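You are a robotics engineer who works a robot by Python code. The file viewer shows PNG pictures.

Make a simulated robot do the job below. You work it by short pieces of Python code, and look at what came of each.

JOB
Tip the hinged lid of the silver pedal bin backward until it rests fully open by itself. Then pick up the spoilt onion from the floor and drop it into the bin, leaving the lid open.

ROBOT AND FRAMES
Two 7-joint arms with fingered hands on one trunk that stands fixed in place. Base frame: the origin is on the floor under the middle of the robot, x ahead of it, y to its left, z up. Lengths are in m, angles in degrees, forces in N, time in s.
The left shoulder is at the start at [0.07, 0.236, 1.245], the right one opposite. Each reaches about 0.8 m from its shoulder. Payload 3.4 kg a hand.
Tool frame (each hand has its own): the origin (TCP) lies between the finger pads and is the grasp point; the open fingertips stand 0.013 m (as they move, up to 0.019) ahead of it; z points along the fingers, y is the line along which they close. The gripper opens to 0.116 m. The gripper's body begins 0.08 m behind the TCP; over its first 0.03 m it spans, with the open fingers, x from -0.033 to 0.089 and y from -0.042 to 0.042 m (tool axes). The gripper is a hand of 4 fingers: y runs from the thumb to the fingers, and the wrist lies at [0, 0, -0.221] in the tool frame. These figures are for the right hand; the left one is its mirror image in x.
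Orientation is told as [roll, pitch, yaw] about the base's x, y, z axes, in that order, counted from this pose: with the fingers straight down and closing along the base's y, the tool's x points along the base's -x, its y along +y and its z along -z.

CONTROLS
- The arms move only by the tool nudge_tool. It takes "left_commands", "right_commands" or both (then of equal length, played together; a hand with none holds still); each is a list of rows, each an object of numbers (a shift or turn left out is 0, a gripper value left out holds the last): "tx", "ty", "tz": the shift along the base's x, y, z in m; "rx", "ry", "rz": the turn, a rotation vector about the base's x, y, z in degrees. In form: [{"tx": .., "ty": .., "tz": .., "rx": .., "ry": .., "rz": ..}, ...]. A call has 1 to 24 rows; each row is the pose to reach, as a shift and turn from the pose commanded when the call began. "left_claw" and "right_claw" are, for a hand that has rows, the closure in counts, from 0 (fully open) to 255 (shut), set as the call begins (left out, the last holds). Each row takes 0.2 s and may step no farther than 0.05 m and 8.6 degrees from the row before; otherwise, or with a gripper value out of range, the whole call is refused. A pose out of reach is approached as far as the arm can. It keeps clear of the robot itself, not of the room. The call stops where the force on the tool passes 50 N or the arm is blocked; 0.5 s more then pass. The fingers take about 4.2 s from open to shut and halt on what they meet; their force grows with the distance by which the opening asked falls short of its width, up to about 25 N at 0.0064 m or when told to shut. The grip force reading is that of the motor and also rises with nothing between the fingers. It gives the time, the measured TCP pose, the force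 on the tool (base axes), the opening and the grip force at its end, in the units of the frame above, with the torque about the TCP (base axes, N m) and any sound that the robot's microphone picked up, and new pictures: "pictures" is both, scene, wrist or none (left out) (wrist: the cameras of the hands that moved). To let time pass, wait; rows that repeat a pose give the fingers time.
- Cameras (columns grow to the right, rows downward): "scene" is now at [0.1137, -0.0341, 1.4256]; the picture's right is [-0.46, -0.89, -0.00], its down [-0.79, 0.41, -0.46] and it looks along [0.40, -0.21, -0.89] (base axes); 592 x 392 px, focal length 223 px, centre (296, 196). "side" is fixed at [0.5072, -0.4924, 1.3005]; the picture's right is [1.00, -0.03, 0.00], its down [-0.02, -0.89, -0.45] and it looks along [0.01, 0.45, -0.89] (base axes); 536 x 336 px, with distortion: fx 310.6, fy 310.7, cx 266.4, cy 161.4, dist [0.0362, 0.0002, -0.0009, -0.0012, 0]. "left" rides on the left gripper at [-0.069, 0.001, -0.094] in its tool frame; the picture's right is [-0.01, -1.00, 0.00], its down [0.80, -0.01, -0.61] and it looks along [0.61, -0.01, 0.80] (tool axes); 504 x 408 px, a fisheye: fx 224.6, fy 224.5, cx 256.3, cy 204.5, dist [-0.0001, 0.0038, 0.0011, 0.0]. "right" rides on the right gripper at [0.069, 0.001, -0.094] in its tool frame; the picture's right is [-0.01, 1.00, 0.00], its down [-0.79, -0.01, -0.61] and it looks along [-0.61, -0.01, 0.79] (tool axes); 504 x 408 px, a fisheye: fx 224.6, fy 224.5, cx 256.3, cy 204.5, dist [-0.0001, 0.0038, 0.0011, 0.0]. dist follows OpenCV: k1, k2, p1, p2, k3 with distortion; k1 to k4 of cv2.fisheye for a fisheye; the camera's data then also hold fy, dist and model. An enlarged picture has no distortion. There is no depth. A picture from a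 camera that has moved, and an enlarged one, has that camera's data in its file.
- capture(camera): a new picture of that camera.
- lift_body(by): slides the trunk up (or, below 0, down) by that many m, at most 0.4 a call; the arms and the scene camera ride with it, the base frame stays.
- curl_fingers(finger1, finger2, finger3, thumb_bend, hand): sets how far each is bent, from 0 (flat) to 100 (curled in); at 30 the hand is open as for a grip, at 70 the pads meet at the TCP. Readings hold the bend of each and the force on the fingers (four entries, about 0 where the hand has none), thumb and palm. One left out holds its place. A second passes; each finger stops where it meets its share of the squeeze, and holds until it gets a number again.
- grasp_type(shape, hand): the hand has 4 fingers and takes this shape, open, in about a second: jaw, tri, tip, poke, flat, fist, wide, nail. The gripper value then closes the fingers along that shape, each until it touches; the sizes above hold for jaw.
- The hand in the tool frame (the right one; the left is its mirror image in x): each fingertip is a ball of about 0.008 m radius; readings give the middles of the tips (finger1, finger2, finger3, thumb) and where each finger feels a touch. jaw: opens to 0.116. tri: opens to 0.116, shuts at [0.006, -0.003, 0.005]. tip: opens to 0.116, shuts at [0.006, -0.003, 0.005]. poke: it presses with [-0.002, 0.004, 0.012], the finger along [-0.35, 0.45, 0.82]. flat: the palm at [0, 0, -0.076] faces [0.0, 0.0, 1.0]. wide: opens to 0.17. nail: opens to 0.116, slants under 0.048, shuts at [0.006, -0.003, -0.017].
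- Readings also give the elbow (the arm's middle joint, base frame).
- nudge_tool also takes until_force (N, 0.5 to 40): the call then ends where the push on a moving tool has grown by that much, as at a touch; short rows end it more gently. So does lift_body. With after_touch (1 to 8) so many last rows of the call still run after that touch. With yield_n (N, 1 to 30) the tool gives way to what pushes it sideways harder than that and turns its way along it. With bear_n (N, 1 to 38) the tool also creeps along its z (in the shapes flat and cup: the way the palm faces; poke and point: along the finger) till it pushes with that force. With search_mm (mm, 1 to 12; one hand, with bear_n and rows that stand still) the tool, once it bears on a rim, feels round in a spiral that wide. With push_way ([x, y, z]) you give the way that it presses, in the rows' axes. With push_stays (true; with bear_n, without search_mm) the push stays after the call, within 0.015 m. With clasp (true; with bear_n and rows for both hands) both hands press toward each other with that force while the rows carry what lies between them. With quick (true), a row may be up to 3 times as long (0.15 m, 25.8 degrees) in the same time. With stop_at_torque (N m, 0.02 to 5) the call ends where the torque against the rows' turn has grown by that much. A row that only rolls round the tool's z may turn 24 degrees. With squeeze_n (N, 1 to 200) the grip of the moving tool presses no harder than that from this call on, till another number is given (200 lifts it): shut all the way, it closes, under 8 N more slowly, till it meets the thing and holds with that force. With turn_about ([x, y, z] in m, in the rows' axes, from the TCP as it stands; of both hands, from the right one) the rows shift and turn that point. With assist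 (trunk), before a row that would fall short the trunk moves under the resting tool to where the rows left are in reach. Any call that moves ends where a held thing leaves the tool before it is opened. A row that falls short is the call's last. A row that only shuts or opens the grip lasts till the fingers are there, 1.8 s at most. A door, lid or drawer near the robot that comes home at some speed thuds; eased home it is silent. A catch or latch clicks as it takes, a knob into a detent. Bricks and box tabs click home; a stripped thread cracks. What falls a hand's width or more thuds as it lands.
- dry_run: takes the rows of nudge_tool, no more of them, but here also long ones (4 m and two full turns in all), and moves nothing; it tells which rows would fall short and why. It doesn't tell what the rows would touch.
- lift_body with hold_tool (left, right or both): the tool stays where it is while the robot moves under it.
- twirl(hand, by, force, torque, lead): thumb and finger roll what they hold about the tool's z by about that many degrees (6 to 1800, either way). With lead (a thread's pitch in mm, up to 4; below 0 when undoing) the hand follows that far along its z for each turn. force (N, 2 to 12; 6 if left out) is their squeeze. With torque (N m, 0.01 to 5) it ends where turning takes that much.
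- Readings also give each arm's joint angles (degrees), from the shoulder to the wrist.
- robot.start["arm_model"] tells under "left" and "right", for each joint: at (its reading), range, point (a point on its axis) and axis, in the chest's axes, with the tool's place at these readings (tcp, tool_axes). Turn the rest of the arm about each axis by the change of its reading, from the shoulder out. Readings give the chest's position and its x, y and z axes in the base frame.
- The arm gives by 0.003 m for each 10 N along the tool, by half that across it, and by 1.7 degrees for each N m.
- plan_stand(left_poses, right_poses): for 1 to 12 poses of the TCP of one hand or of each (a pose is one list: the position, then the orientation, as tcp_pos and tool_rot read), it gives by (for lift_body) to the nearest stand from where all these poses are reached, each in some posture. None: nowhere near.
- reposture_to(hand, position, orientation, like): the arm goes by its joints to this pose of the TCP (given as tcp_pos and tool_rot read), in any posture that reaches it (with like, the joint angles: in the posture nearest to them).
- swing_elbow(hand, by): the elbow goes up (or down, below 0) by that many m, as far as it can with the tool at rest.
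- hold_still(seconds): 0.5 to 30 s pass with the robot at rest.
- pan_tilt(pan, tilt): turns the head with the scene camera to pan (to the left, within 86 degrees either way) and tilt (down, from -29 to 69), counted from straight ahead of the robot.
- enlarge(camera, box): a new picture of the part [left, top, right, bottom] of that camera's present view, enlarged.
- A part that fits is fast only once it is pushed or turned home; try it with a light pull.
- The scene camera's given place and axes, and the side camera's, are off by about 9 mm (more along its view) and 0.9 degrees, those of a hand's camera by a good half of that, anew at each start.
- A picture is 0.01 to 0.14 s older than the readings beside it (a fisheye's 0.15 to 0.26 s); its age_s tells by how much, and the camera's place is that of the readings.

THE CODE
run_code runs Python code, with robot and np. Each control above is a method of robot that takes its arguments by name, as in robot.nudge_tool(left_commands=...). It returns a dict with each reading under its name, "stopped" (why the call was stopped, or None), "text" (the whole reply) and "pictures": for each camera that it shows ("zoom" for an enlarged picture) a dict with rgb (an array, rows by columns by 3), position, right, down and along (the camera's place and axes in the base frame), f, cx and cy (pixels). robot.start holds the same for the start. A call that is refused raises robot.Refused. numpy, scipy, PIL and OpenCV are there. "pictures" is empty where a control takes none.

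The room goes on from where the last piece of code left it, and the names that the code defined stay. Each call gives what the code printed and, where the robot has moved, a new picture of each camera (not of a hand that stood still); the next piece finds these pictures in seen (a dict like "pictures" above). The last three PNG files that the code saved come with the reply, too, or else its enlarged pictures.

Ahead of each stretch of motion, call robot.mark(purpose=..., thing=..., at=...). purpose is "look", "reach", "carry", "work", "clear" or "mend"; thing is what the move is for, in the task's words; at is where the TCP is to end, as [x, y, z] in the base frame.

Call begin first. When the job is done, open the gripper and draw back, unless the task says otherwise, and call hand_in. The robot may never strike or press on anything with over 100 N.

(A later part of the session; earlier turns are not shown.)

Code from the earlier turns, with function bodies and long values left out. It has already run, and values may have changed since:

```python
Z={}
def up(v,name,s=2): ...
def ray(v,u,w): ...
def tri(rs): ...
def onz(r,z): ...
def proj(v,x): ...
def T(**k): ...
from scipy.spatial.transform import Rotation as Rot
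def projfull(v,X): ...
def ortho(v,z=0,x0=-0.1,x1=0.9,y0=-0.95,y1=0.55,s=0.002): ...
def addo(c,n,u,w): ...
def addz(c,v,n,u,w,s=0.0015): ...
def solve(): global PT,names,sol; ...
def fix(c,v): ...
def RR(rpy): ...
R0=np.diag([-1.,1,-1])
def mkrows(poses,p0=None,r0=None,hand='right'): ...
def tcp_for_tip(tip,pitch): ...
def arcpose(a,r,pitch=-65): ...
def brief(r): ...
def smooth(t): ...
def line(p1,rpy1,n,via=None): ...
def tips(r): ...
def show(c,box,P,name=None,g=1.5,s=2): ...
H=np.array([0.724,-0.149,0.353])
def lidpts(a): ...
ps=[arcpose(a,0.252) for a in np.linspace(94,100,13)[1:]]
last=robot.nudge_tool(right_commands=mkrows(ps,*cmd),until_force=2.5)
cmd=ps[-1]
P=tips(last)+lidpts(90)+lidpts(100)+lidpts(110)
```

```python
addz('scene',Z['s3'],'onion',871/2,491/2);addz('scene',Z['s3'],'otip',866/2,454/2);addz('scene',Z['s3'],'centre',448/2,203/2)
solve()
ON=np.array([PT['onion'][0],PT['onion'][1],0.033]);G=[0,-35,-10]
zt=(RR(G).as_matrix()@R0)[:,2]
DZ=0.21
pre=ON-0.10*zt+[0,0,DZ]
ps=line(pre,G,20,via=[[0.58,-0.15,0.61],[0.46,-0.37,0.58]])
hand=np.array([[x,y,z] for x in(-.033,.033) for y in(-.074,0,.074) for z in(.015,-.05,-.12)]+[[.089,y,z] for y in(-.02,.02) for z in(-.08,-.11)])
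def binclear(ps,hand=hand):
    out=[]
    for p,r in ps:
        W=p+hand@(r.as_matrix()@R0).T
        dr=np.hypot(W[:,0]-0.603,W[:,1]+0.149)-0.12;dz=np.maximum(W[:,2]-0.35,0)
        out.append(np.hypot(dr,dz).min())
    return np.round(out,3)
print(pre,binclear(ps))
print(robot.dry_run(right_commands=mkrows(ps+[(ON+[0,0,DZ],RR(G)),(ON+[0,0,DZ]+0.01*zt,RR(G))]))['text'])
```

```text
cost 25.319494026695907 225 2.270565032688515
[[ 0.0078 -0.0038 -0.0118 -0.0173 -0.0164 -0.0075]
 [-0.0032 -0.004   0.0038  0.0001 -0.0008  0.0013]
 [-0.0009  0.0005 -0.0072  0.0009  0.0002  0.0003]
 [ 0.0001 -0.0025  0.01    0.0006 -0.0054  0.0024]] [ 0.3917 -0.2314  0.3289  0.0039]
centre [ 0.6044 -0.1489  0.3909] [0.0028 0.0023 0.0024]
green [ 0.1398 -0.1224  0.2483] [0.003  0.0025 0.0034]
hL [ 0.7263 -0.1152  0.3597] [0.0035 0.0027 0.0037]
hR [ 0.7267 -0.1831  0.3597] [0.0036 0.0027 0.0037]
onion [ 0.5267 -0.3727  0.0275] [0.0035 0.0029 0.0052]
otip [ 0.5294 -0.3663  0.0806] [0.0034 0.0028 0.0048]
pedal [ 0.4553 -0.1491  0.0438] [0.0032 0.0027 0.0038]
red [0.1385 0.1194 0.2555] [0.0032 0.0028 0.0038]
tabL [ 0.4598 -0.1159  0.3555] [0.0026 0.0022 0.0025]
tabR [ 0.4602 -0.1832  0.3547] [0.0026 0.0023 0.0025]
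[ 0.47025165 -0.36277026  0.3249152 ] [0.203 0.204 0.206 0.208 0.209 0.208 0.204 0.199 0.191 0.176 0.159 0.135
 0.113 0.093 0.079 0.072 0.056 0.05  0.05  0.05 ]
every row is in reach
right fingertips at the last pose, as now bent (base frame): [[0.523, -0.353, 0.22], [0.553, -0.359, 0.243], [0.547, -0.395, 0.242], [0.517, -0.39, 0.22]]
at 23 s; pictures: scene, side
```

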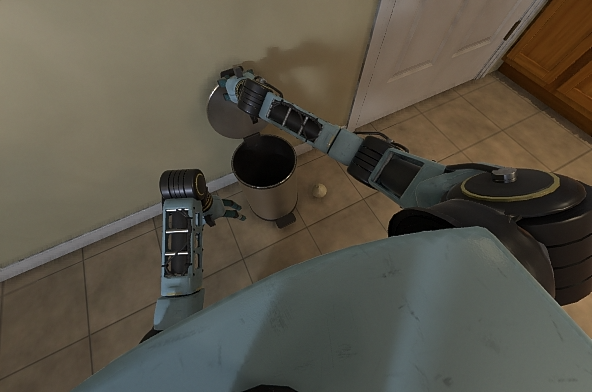

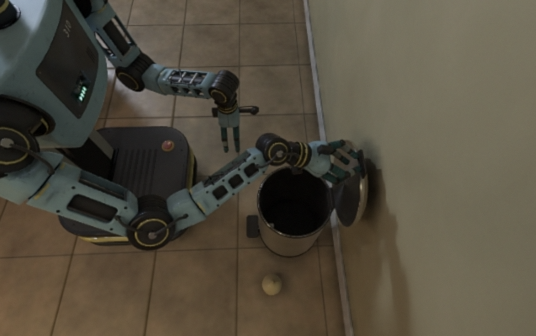

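```python
robot.mark(purpose='reach',thing='spoilt onion',at=[float(a) for a in pre-[0,0,DZ]])
last=robot.nudge_tool(right_commands=mkrows(ps),right_claw=0);brief(last);print(last['left_elbow'])
if last['stopped'] is None and last['right_elbow'][2]>0.56:
    last=robot.lift_body(by=-DZ);print(last['text'])
```

```text
{'stopped': None, 'time': 27.4, 'left_tcp_pos': [0.405, 0.0659, 0.4251], 'right_tcp_pos': [0.4705, -0.3637, 0.3258], 'right_tool_rot': [0.2, -35.4, -9.9], 'right_ft_force': [0.0, 0.4, -0.7], 'right_ft_torque': [0.01, 0.02, -0.01], 'right_opening': 0.1158, 'right_grasp_force': 0.1, 'right_shape': 'jaw', 'right_bend': [30.0, 30.0, 30.0, 29.0], 'right_finger forces': [0.1, 0.1, 0.0, 0.1, 0.1, 0.0], 'right_fingertips': [[0.019, 0.066, 0.0058], [-0.0185, 0.0663, 0.0055], [-0.0193, -0.0655, 0.0052], [0.0189, -0.0665, 0.0049]], 'right_joint angles': [-1.3, 48.4, -32.4, 90.6, 12.4, -38.8, -37.2], 'right_elbow': [0.0907, -0.4288, 0.6469], 'trunk travel left (down, up)': [-0.352, 0.588], 'chest position': [0.0016, -0.0007, 0.8449]}
[0.1306, 0.1872, 0.5801]
time: 30.4
left_tcp_pos: [0.404, 0.0664, 0.2166]
left_tool_rot: [0.1, 0.1, 0.0]
left_ft_force: [0.2, 0.1, 0.6]
left_ft_torque: [-0.05, -0.03, -0.02]
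left_opening: 0.1159
left_grasp_force: 0.0
left_shape: jaw
left_bend: [30.0, 30.0, 30.0, 30.0]
left_finger forces: [0.0, 0.0, 0.0, 0.0, 0.0, 0.1]
left_fingertips: [[-0.0194, 0.0661, 0.0056], [0.0184, 0.0661, 0.0047], [0.019, -0.0664, 0.005], [-0.0183, -0.0672, 0.0048]]
left_joint angles: [7.8, -7.9, -23.8, 97.7, -4.3, -108.1, 113.4]
left_elbow: [0.1309, 0.1861, 0.3698]
right_tcp_pos: [0.4709, -0.3638, 0.1173]
right_tool_rot: [0.1, -35.4, -9.9]
right_ft_force: [0.4, 0.0, -0.4]
right_ft_torque: [-0.03, 0.01, 0.02]
right_opening: 0.1158
right_grasp_force: 0.0
right_shape: jaw
right_bend: [30.0, 30.0, 30.0, 29.0]
right_finger forces: [0.0, 0.0, 0.0, 0.1, 0.1, 0.0]
right_fingertips: [[0.019, 0.066, 0.0058], [-0.0185, 0.0663, 0.0055], [-0.0193, -0.0655, 0.0052], [0.0189, -0.0665, 0.0049]]
right_joint angles: [-1.4, 48.3, -32.0, 90.8, 12.6, -39.0, -37.6]
right_elbow: [0.0887, -0.4305, 0.4403]
trunk travel left (down, up): [-0.142, 0.798]
chest position: [0.0009, -0.0007, 0.6357]
chest axes: [[1.0, 0.0, -0.0017], [0.0, 1.0, 0.0013], [0.0017, -0.0013, 1.0]]
head pan, tilt: [-27.7, 62.8]
at 30 s; pictures: scene, right, left, side
```

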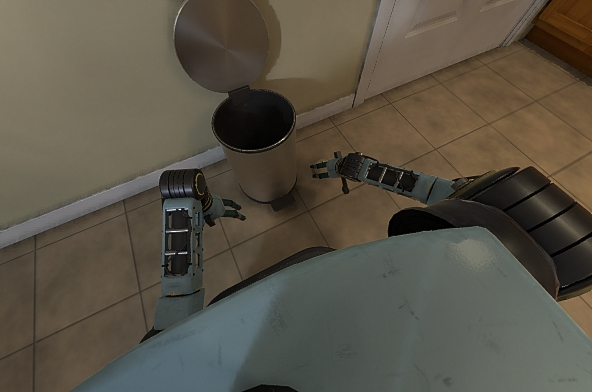

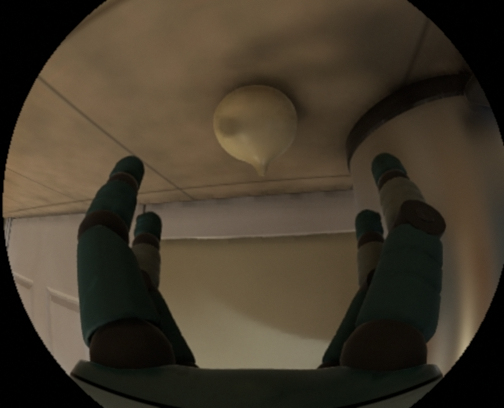

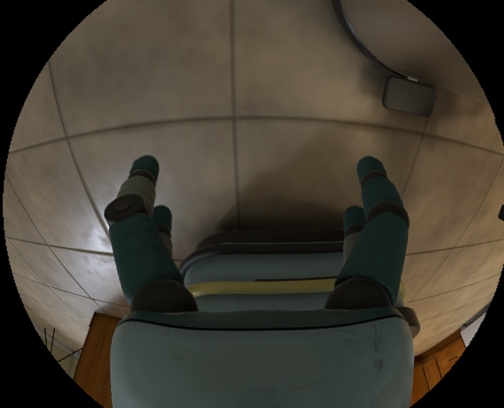

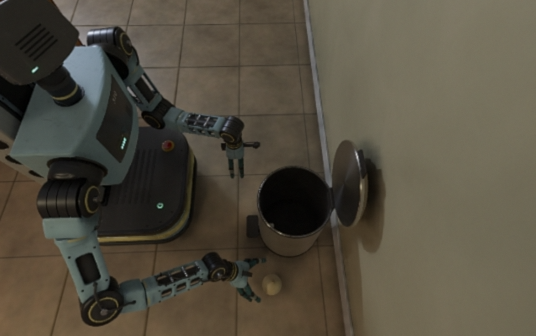

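```python
P=tips(last)+[ON,PT['otip'],ON*[1,1,0]]
Z['r7']=show('right',[186,60,326,200],P,g=1.6);Z['s7']=show('side',[215,245,305,315],P);Z['c7']=show('scene',[280,135,370,200],P)
```

```text
at 30 s; pictures: right.png, side.png, scene.png
```

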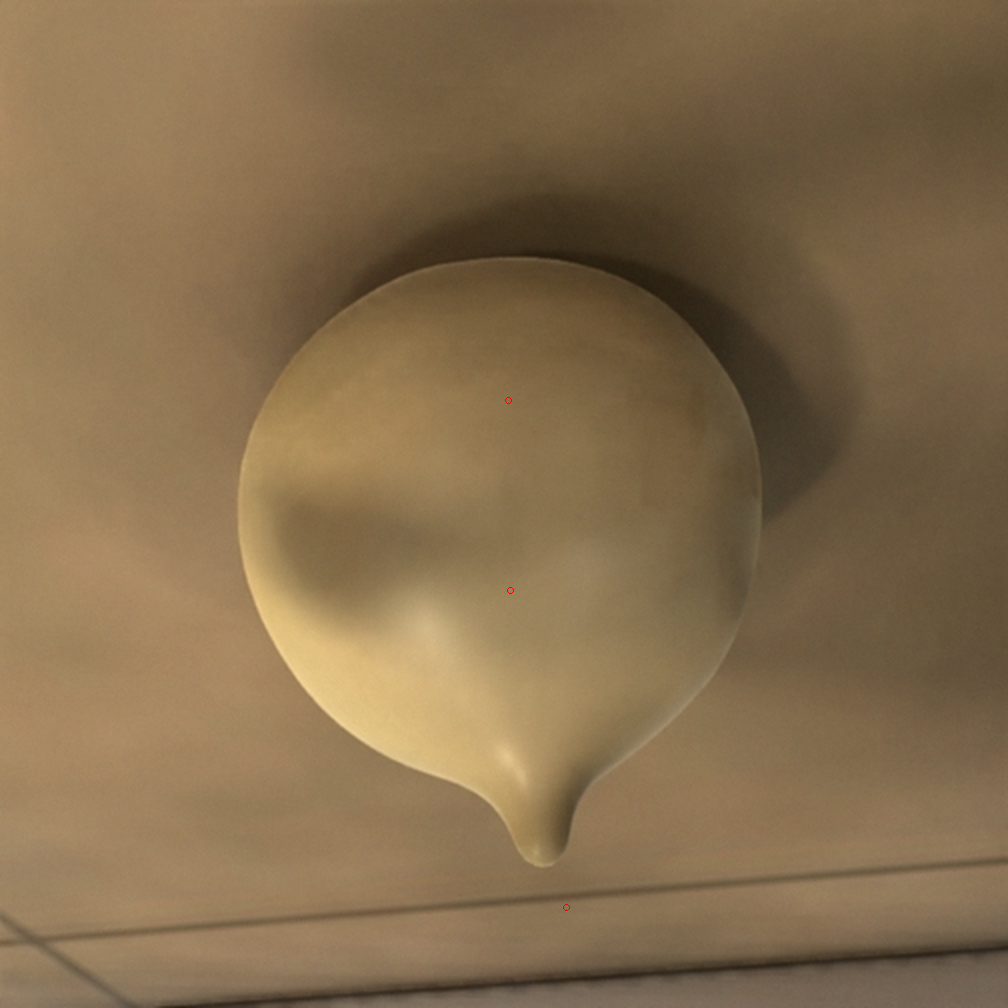

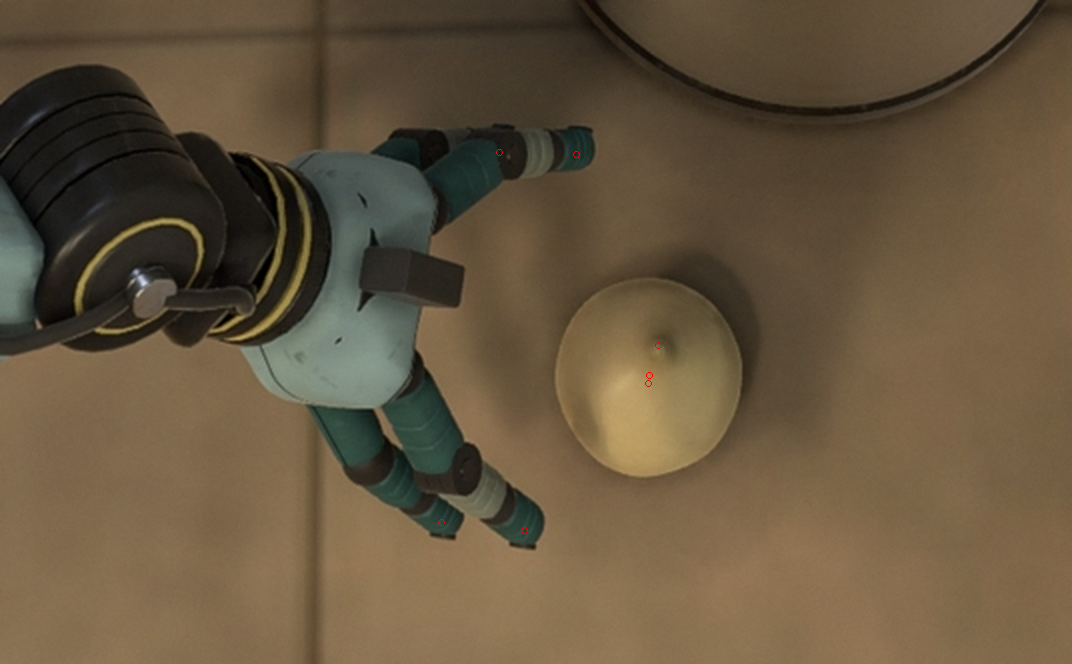

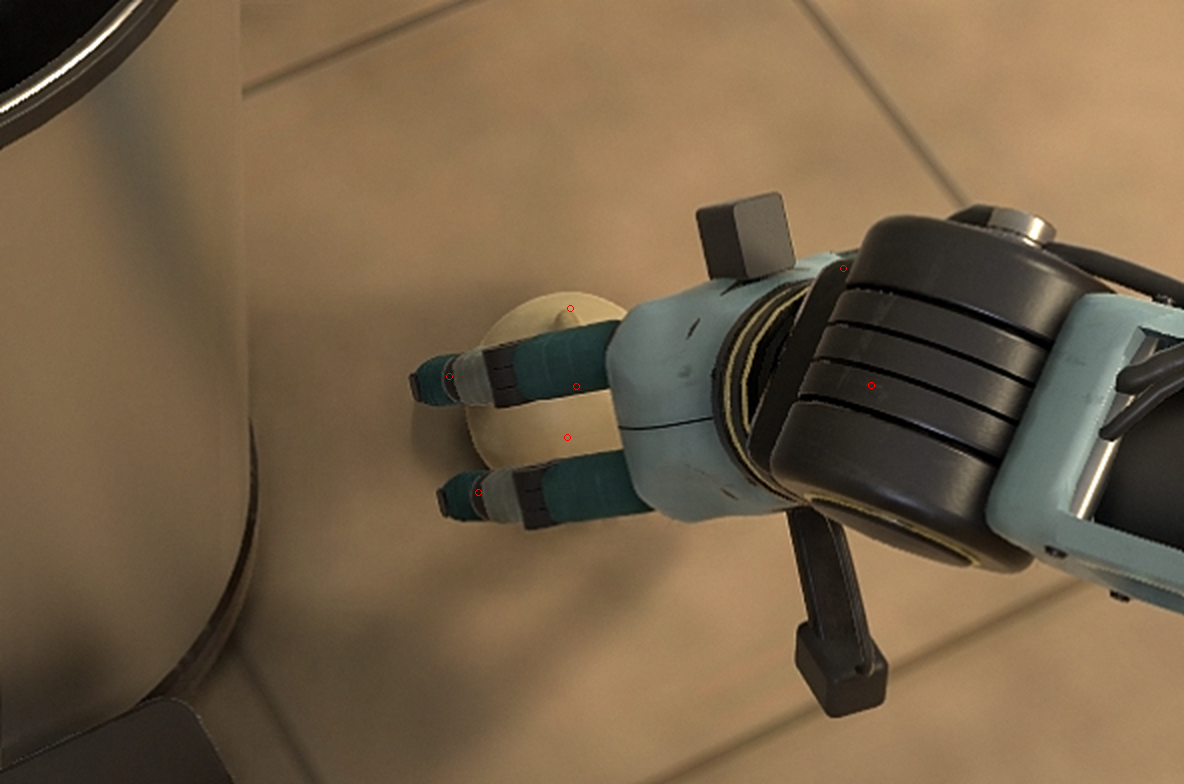

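```python
for v in (Z['r7'],fix('right',Z['r7'])):
    E=[(239,508),(762,508),(515,257),(330,320),(700,335),(300,680),(705,690),(250,440),(750,420),(400,763),(620,760)]
    D=np.array([ray(v,a/2,b/2)[1] for a,b in E]);n=np.linalg.lstsq(D,np.ones(len(D)),rcond=None)[0];al=np.arccos(1/np.linalg.norm(n));n/=np.linalg.norm(n)
    c,_=tri([(v['position'],n),ray(fix('side',Z['s7']),649/2,378/2)])
    print(v['position'],c,_,'r',np.sin(al)*np.linalg.norm(c-v['position']))
    print('tip',tri([ray(v,543/2,860/2),ray(fix('side',Z['s7']),659/2,346/2)]),'tile line',onz(ray(v,250,450),0),'wall',onz(ray(v,250,491),0))
w=fix('side',Z['s7']);print('dia',186/2/w['f']*(ON-w['position'])@w['along'])
for i in range(4):
    v=robot.capture(camera='right')['pictures']['right'];print(v['position'],v['along'])
```

```text
[ 0.3611 -0.3438  0.1533] [ 0.5265 -0.3727  0.0227] [0.0001, 0.0001] r 0.03789155785918281
tip (array([ 0.5296, -0.367 ,  0.0751]), [0.0012, 0.0012]) tile line [ 0.7156 -0.4081  0.    ] wall [ 0.7866 -0.4212  0.    ]
[ 0.36979424 -0.34521333  0.14797309] [ 0.5264 -0.3731  0.0241] [0.0004, 0.0004] r 0.03591340525813477
tip (array([ 0.5295, -0.3675,  0.0738]), [0.0018, 0.0018]) tile line [ 0.711 -0.409  0.   ] wall [ 0.7792 -0.422   0.    ]
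dia 0.0737392490798737
[ 0.3611 -0.3438  0.1533] [ 0.9404 -0.1667 -0.2966]
[ 0.3611 -0.3438  0.1533] [ 0.9404 -0.1667 -0.2966]
[ 0.3611 -0.3438  0.1533] [ 0.9404 -0.1667 -0.2966]
[ 0.3611 -0.3438  0.1533] [ 0.9404 -0.1667 -0.2966]
at 30 s; pictures: none, as the robot has not moved
```

```python
gp=[0.5255,-0.3728,0.033]
robot.mark(purpose='reach',thing='spoilt onion',at=gp)
last=robot.nudge_tool(right_commands=mkrows(line(gp,G,8)),right_claw=30);brief(last);print(np.round(tips(last),4))
if last['stopped'] is None and np.linalg.norm(last['right_ft_force'])<3:
    last=robot.nudge_tool(right_commands=[{'tx':0.0}],right_claw=255,squeeze_n=10);print(last['text']);print(np.round(tips(last),4))
```

```text
{'stopped': None, 'time': 32.6, 'left_tcp_pos': [0.4049, 0.067, 0.2155], 'right_tcp_pos': [0.5246, -0.3718, 0.0303], 'right_tool_rot': [0.2, -34.7, -10.3], 'right_ft_force': [0.9, 0.4, 0.4], 'right_ft_torque': [0.0, 0.01, 0.01], 'right_opening': 0.1012, 'right_grasp_force': 0.0, 'right_shape': 'jaw', 'right_bend': [35.0, 35.0, 35.0, 36.0], 'right_finger forces': [0.1, 0.0, 0.0, 0.0, 0.0, 0.0], 'right_fingertips': [[0.019, 0.0591, 0.0051], [-0.0189, 0.0588, 0.0049], [-0.0196, -0.0593, 0.0039], [0.019, -0.0593, 0.0039]], 'right_joint angles': [18.2, 30.9, -41.4, 50.2, 18.1, -22.5, -49.9], 'right_elbow': [0.1683, -0.3575, 0.4106], 'trunk travel left (down, up)': [-0.142, 0.798], 'chest position': [0.0011, -0.0006, 0.636]}
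[[ 0.5225 -0.3113  0.0155]
 [ 0.553  -0.3172  0.0372]
 [ 0.5322 -0.4334  0.0381]
 [ 0.5009 -0.4278  0.0161]]
time: 35.1
left_tcp_pos: [0.4049, 0.067, 0.2155]
left_tool_rot: [0.1, 0.1, 0.0]
left_ft_force: [0.4, 0.2, -0.2]
left_mean force: [0.04, -0.04, 0.08]
left_ft_torque: [-0.04, 0.01, 0.02]
left_opening: 0.1159
left_grasp_force: 0.0
left_shape: jaw
left_bend: [30.0, 30.0, 30.0, 30.0]
left_finger forces: [0.1, 0.0, 0.1, 0.0, 0.1, 0.0]
left_fingertips: [[-0.0194, 0.0661, 0.0056], [0.0184, 0.0661, 0.0047], [0.019, -0.0664, 0.005], [-0.0183, -0.0672, 0.0048]]
left_joint angles: [7.7, -7.9, -23.8, 97.6, -4.3, -107.9, 113.4]
left_elbow: [0.1309, 0.1861, 0.3698]
right_tcp_pos: [0.5245, -0.3718, 0.0299]
right_tool_rot: [0.2, -34.7, -10.3]
right_ft_force: [0.3, -0.5, -0.2]
right_mean force: [0.02, 0.05, -0.01]
right_ft_torque: [0.0, -0.02, -0.02]
right_opening: 0.0585
right_grasp_force: 10.0
right_shape: jaw
right_bend: [50.0, 52.0, 51.0, 49.0]
right_finger forces: [8.2, 7.9, 7.3, 0.1, 8.5, 0.0]
right_fingertips: [[0.0185, 0.0372, 0.0053], [-0.019, 0.0351, 0.0061], [-0.0191, -0.0362, 0.0045], [0.0189, -0.0381, 0.0045]]
right_touch: [[0.0155, 0.0338, 0.0043], [-0.0146, 0.0301, 0.0045], [-0.0155, -0.031, 0.0049], [0.0176, -0.033, 0.0036]]
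right_joint angles: [18.2, 30.8, -41.5, 50.1, 18.1, -22.4, -49.9]
right_elbow: [0.1683, -0.3575, 0.4106]
right joints allow a turn about the tool's z of: [360.0, -230.0]
trunk travel left (down, up): [-0.142, 0.798]
chest position: [0.0011, -0.0006, 0.636]
chest axes: [[1.0, 0.0, -0.002], [0.0, 1.0, 0.0011], [0.002, -0.0011, 1.0]]
head pan, tilt: [-27.7, 62.8]
[[ 0.5191 -0.333   0.0151]
 [ 0.5495 -0.3406  0.0358]
 [ 0.5361 -0.4107  0.037 ]
 [ 0.505  -0.407   0.0153]]
at 35 s; pictures: scene, right, side
```

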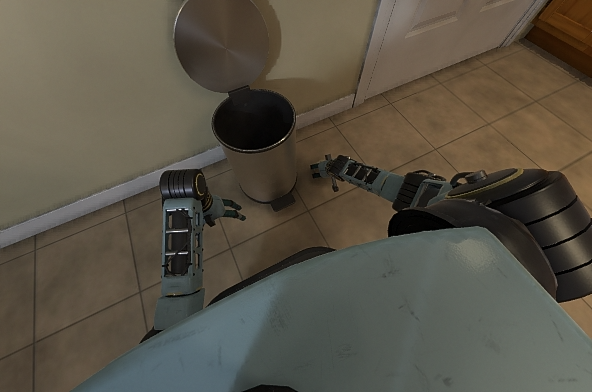

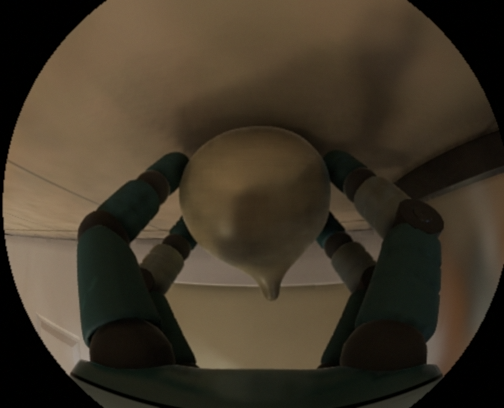

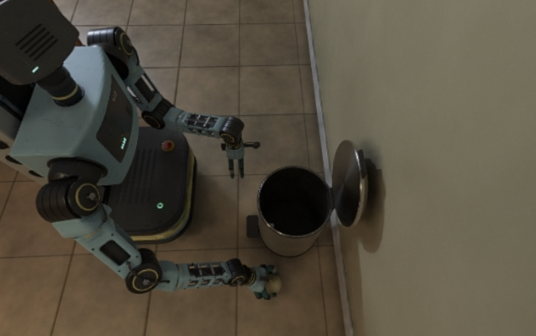

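```python
from scipy.interpolate import CubicSpline
def spline(W,rpy1,n):
    W=np.array([last['right_tcp_pos']]+W);u=np.r_[0,np.cumsum(np.linalg.norm(np.diff(W,axis=0),axis=1))];cs=CubicSpline(u/u[-1],W,bc_type='natural')
    r0=RR(last['right_tool_rot']);w=(RR(rpy1)*r0.inv()).as_rotvec()
    return [(cs(smooth(i/n)),Rot.from_rotvec(w*smooth(i/n))*r0) for i in range(1,n+1)]
dp=[0.603,-0.149,0.335]
ps=spline([[0.513,-0.376,0.2],[0.52,-0.362,0.37],[0.552,-0.275,0.445],[0.594,-0.172,0.415],dp],[0,-15,0],24)
print(binclear(ps));rows=mkrows(ps)
d=robot.dry_run(right_commands=rows)['text'];print(d)
if d.startswith('every row') and binclear(ps).min()>0.022:
    robot.mark(purpose='carry',thing='spoilt onion',at=dp)
    last=robot.nudge_tool(right_commands=rows);print(last['text'])
```

```text
[0.039 0.039 0.04  0.04  0.04  0.041 0.043 0.045 0.047 0.048 0.044 0.034
 0.04  0.048 0.07  0.073 0.073 0.054 0.04  0.034 0.036 0.036 0.037 0.038]
every row is in reach
right fingertips at the last pose, as now bent (base frame): [[0.587, -0.112, 0.327], [0.623, -0.114, 0.337], [0.624, -0.185, 0.337], [0.587, -0.187, 0.327]]
time: 40.2
left_tcp_pos: [0.4049, 0.0671, 0.2154]
left_tool_rot: [0.1, 0.1, 0.0]
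left_ft_force: [-0.4, 0.0, 0.5]
left_ft_torque: [0.0, -0.02, 0.02]
left_opening: 0.1159
left_grasp_force: 0.1
left_shape: jaw
left_bend: [30.0, 30.0, 30.0, 30.0]
left_finger forces: [0.0, 0.1, 0.1, 0.0, 0.1, 0.0]
left_fingertips: [[-0.0194, 0.0661, 0.0056], [0.0184, 0.0661, 0.0047], [0.019, -0.0664, 0.005], [-0.0183, -0.0672, 0.0048]]
left_joint angles: [7.7, -7.9, -23.8, 97.7, -4.3, -107.9, 113.4]
left_elbow: [0.1309, 0.1861, 0.3698]
right_tcp_pos: [0.6043, -0.148, 0.3381]
right_tool_rot: [0.3, -15.0, -0.1]
right_ft_force: [0.2, 0.2, -1.3]
right_ft_torque: [0.03, 0.03, 0.01]
right_opening: 0.058
right_grasp_force: 10.2
right_shape: jaw
right_bend: [50.0, 52.0, 51.0, 49.0]
right_finger forces: [8.7, 8.2, 7.4, 0.1, 8.7, 0.1]
right_fingertips: [[0.0185, 0.0372, 0.0053], [-0.019, 0.0351, 0.0061], [-0.019, -0.035, 0.0043], [0.0189, -0.0381, 0.0045]]
right_touch: [[0.0161, 0.0336, 0.0044], [-0.0151, 0.03, 0.0054], [-0.0149, -0.0312, 0.0044], [0.0168, -0.0332, 0.004]]
right_joint angles: [55.8, 21.9, -50.8, 76.0, 43.2, -90.8, -52.5]
right_elbow: [0.2974, -0.3169, 0.5029]
right joints allow a turn about the tool's z of: [260.0, -130.0]
trunk travel left (down, up): [-0.142, 0.798]
chest position: [0.0015, 0.0002, 0.6354]
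chest axes: [[1.0, 0.0, -0.0029], [0.0, 1.0, 0.0006], [0.0029, -0.0006, 1.0]]
head pan, tilt: [-27.7, 62.8]
at 40 s; pictures: scene, right, side
```

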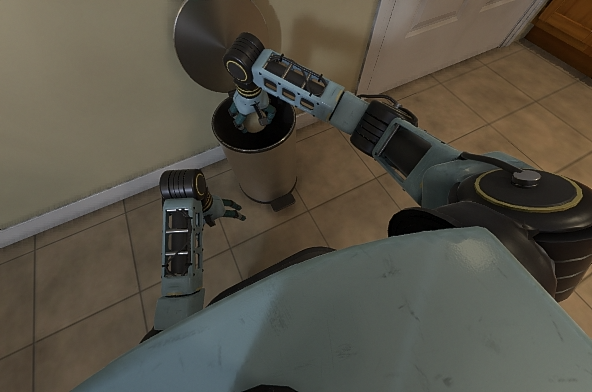

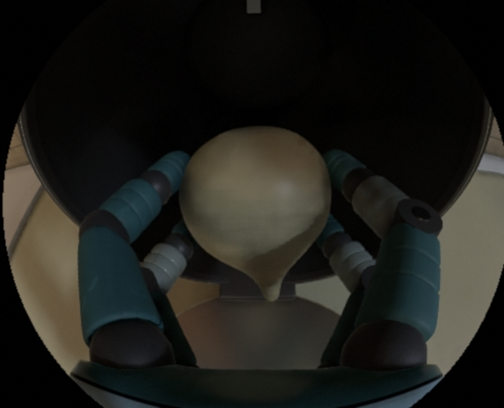

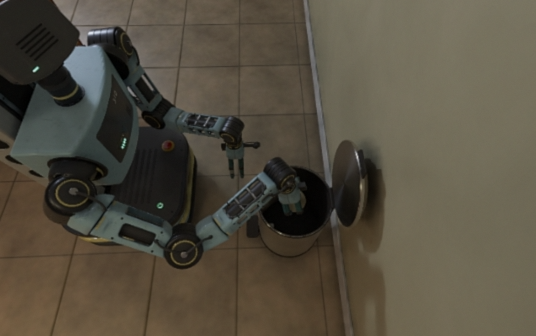

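```python
robot.mark(purpose='clear',thing='spoilt onion',at=dp)
last=robot.nudge_tool(right_commands=[{'tx':0.0}],right_claw=0);print(last['text'])
v=show('right',[166,0,346,150],[],g=3.0)
```

```text
time: 41.5
left_tcp_pos: [0.405, 0.0671, 0.2154]
left_tool_rot: [0.1, 0.1, 0.0]
left_ft_force: [0.2, -0.3, 0.7]
left_mean force: [0.12, 0.21, -0.11]
left_ft_torque: [0.01, 0.03, 0.0]
left_opening: 0.1159
left_grasp_force: 0.1
left_shape: jaw
left_bend: [30.0, 30.0, 30.0, 30.0]
left_finger forces: [0.1, 0.0, 0.0, 0.0, 0.0, 0.0]
left_fingertips: [[-0.0194, 0.0661, 0.0056], [0.0184, 0.0661, 0.0047], [0.019, -0.0664, 0.005], [-0.0183, -0.0672, 0.0048]]
left_joint angles: [7.7, -7.9, -23.8, 97.7, -4.3, -107.9, 113.4]
left_elbow: [0.1309, 0.1861, 0.3698]
right_tcp_pos: [0.6049, -0.1478, 0.3368]
right_tool_rot: [0.3, -15.1, -0.1]
right_ft_force: [0.2, 0.2, -0.2]
right_mean force: [0.12, -0.06, -0.61]
right_ft_torque: [-0.01, -0.04, 0.02]
right_opening: 0.1143
right_grasp_force: 0.1
right_shape: jaw
right_bend: [30.0, 30.0, 30.0, 31.0]
right_finger forces: [0.1, 0.0, 0.0, 0.0, 0.0, 0.1]
right_fingertips: [[0.019, 0.0659, 0.0043], [-0.0196, 0.0663, 0.0049], [-0.0192, -0.0659, 0.0031], [0.0188, -0.066, 0.0042]]
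right_joint angles: [55.7, 21.9, -50.8, 75.8, 43.1, -90.6, -52.6]
right_elbow: [0.2974, -0.3169, 0.5029]
right joints allow a turn about the tool's z of: [260.0, -130.0]
trunk travel left (down, up): [-0.142, 0.798]
chest position: [0.0014, 0.0003, 0.6354]
chest axes: [[1.0, 0.0, -0.0027], [0.0, 1.0, 0.0005], [0.0027, -0.0005, 1.0]]
head pan, tilt: [-27.7, 62.8]
heard: thud
at 42 s; pictures: scene, right, side, right.png
```

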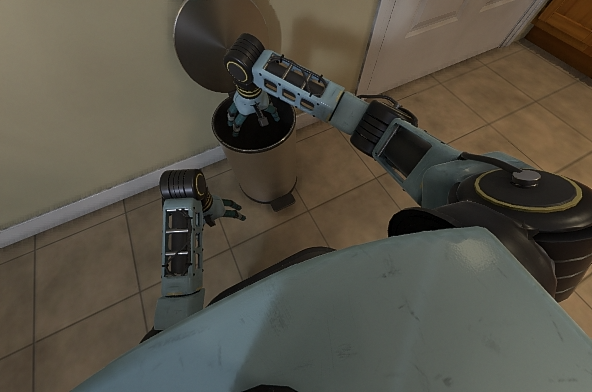

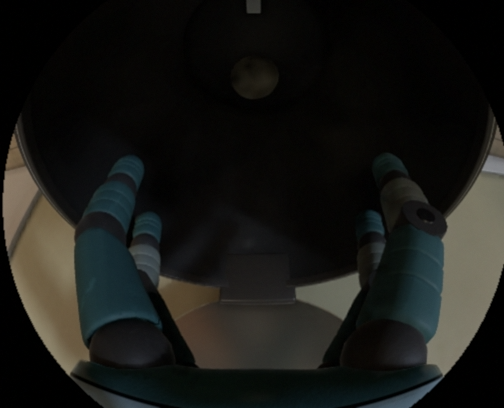

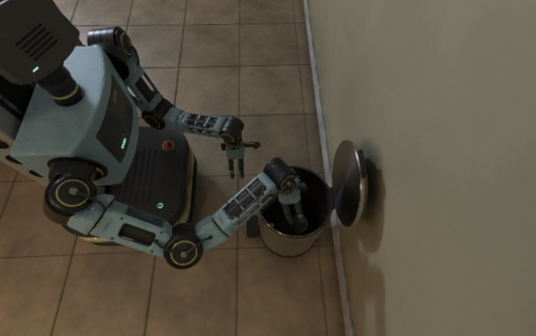

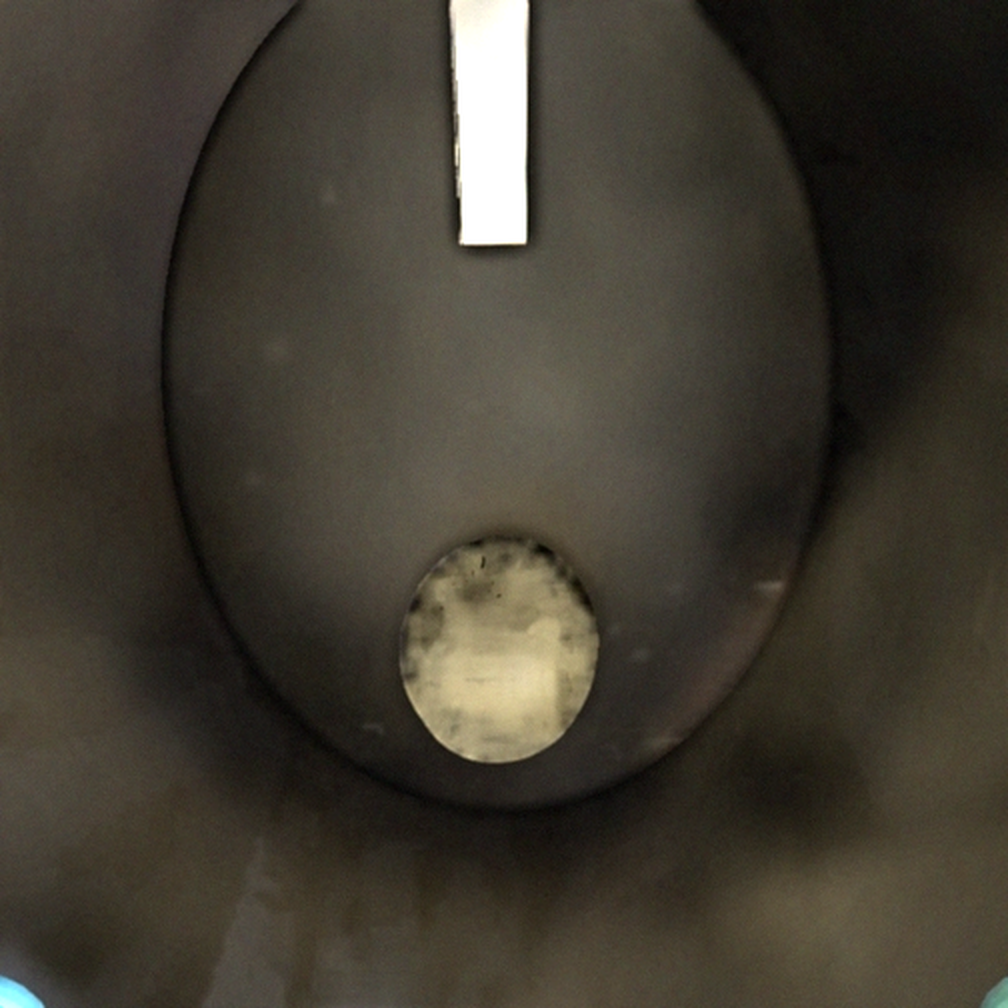

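```python
ep=[0.46,-0.26,0.48]
ps=line(ep,[0,-30,0],12,via=[[0.60,-0.148,0.48]]);rows=mkrows(ps);print(binclear(ps))
d=robot.dry_run(right_commands=rows)['text'];print(d)
if d.startswith('every row') and binclear(ps).min()>0.025:
    robot.mark(purpose='clear',thing='silver pedal bin',at=ep)
    last=robot.nudge_tool(right_commands=rows);brief(last)
    Z['s9']=show('side',[250,130,400,260],lidpts(90)+lidpts(100))
```

```text
[0.036 0.037 0.039 0.041 0.052 0.068 0.085 0.092 0.098 0.104 0.109 0.111]
every row is in reach
right fingertips at the last pose, as now bent (base frame): [[0.444, -0.196, 0.467], [0.477, -0.196, 0.486], [0.478, -0.328, 0.486], [0.445, -0.328, 0.467]]
{'stopped': None, 'time': 45.2, 'left_tcp_pos': [0.4049, 0.067, 0.2154], 'right_tcp_pos': [0.4581, -0.2617, 0.4814], 'right_tool_rot': [-0.1, -29.8, 0.0], 'right_ft_force': [0.0, 0.2, -0.5], 'right_ft_torque': [0.03, 0.01, 0.01], 'right_opening': 0.1143, 'right_grasp_force': 0.1, 'right_shape': 'jaw', 'right_bend': [30.0, 30.0, 30.0, 31.0], 'right_finger forces': [0.0, 0.0, 0.0, 0.0, 0.0, 0.1], 'right_fingertips': [[0.019, 0.0659, 0.0043], [-0.0196, 0.0663, 0.0049], [-0.0192, -0.0659, 0.0031], [0.0188, -0.066, 0.0042]], 'right_joint angles': [40.2, 65.6, -27.9, 133.9, 61.3, -95.4, -39.4], 'right_elbow': [0.1689, -0.4802, 0.5578], 'trunk travel left (down, up)': [-0.142, 0.798], 'chest position': [0.001, -0.0001, 0.6351]}
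at 45 s; pictures: scene, right, side, side.png
```

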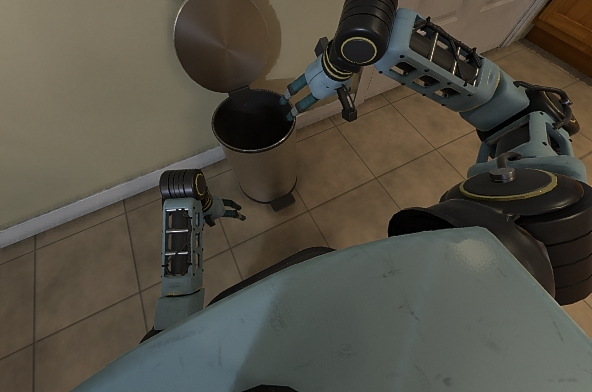

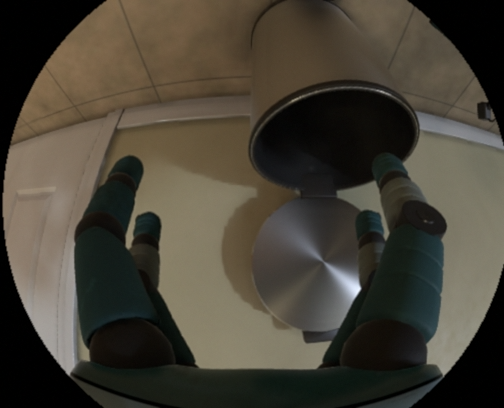

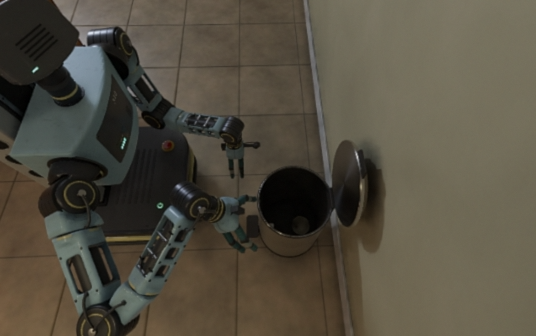

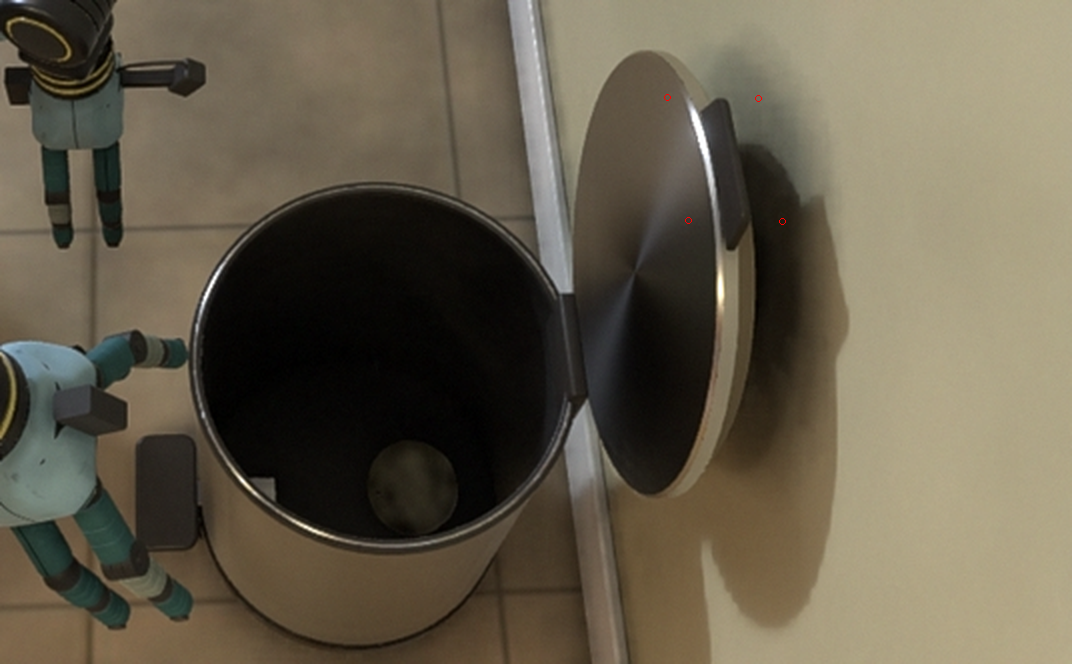

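Request:
hand_in()

```text
Handed in.
```

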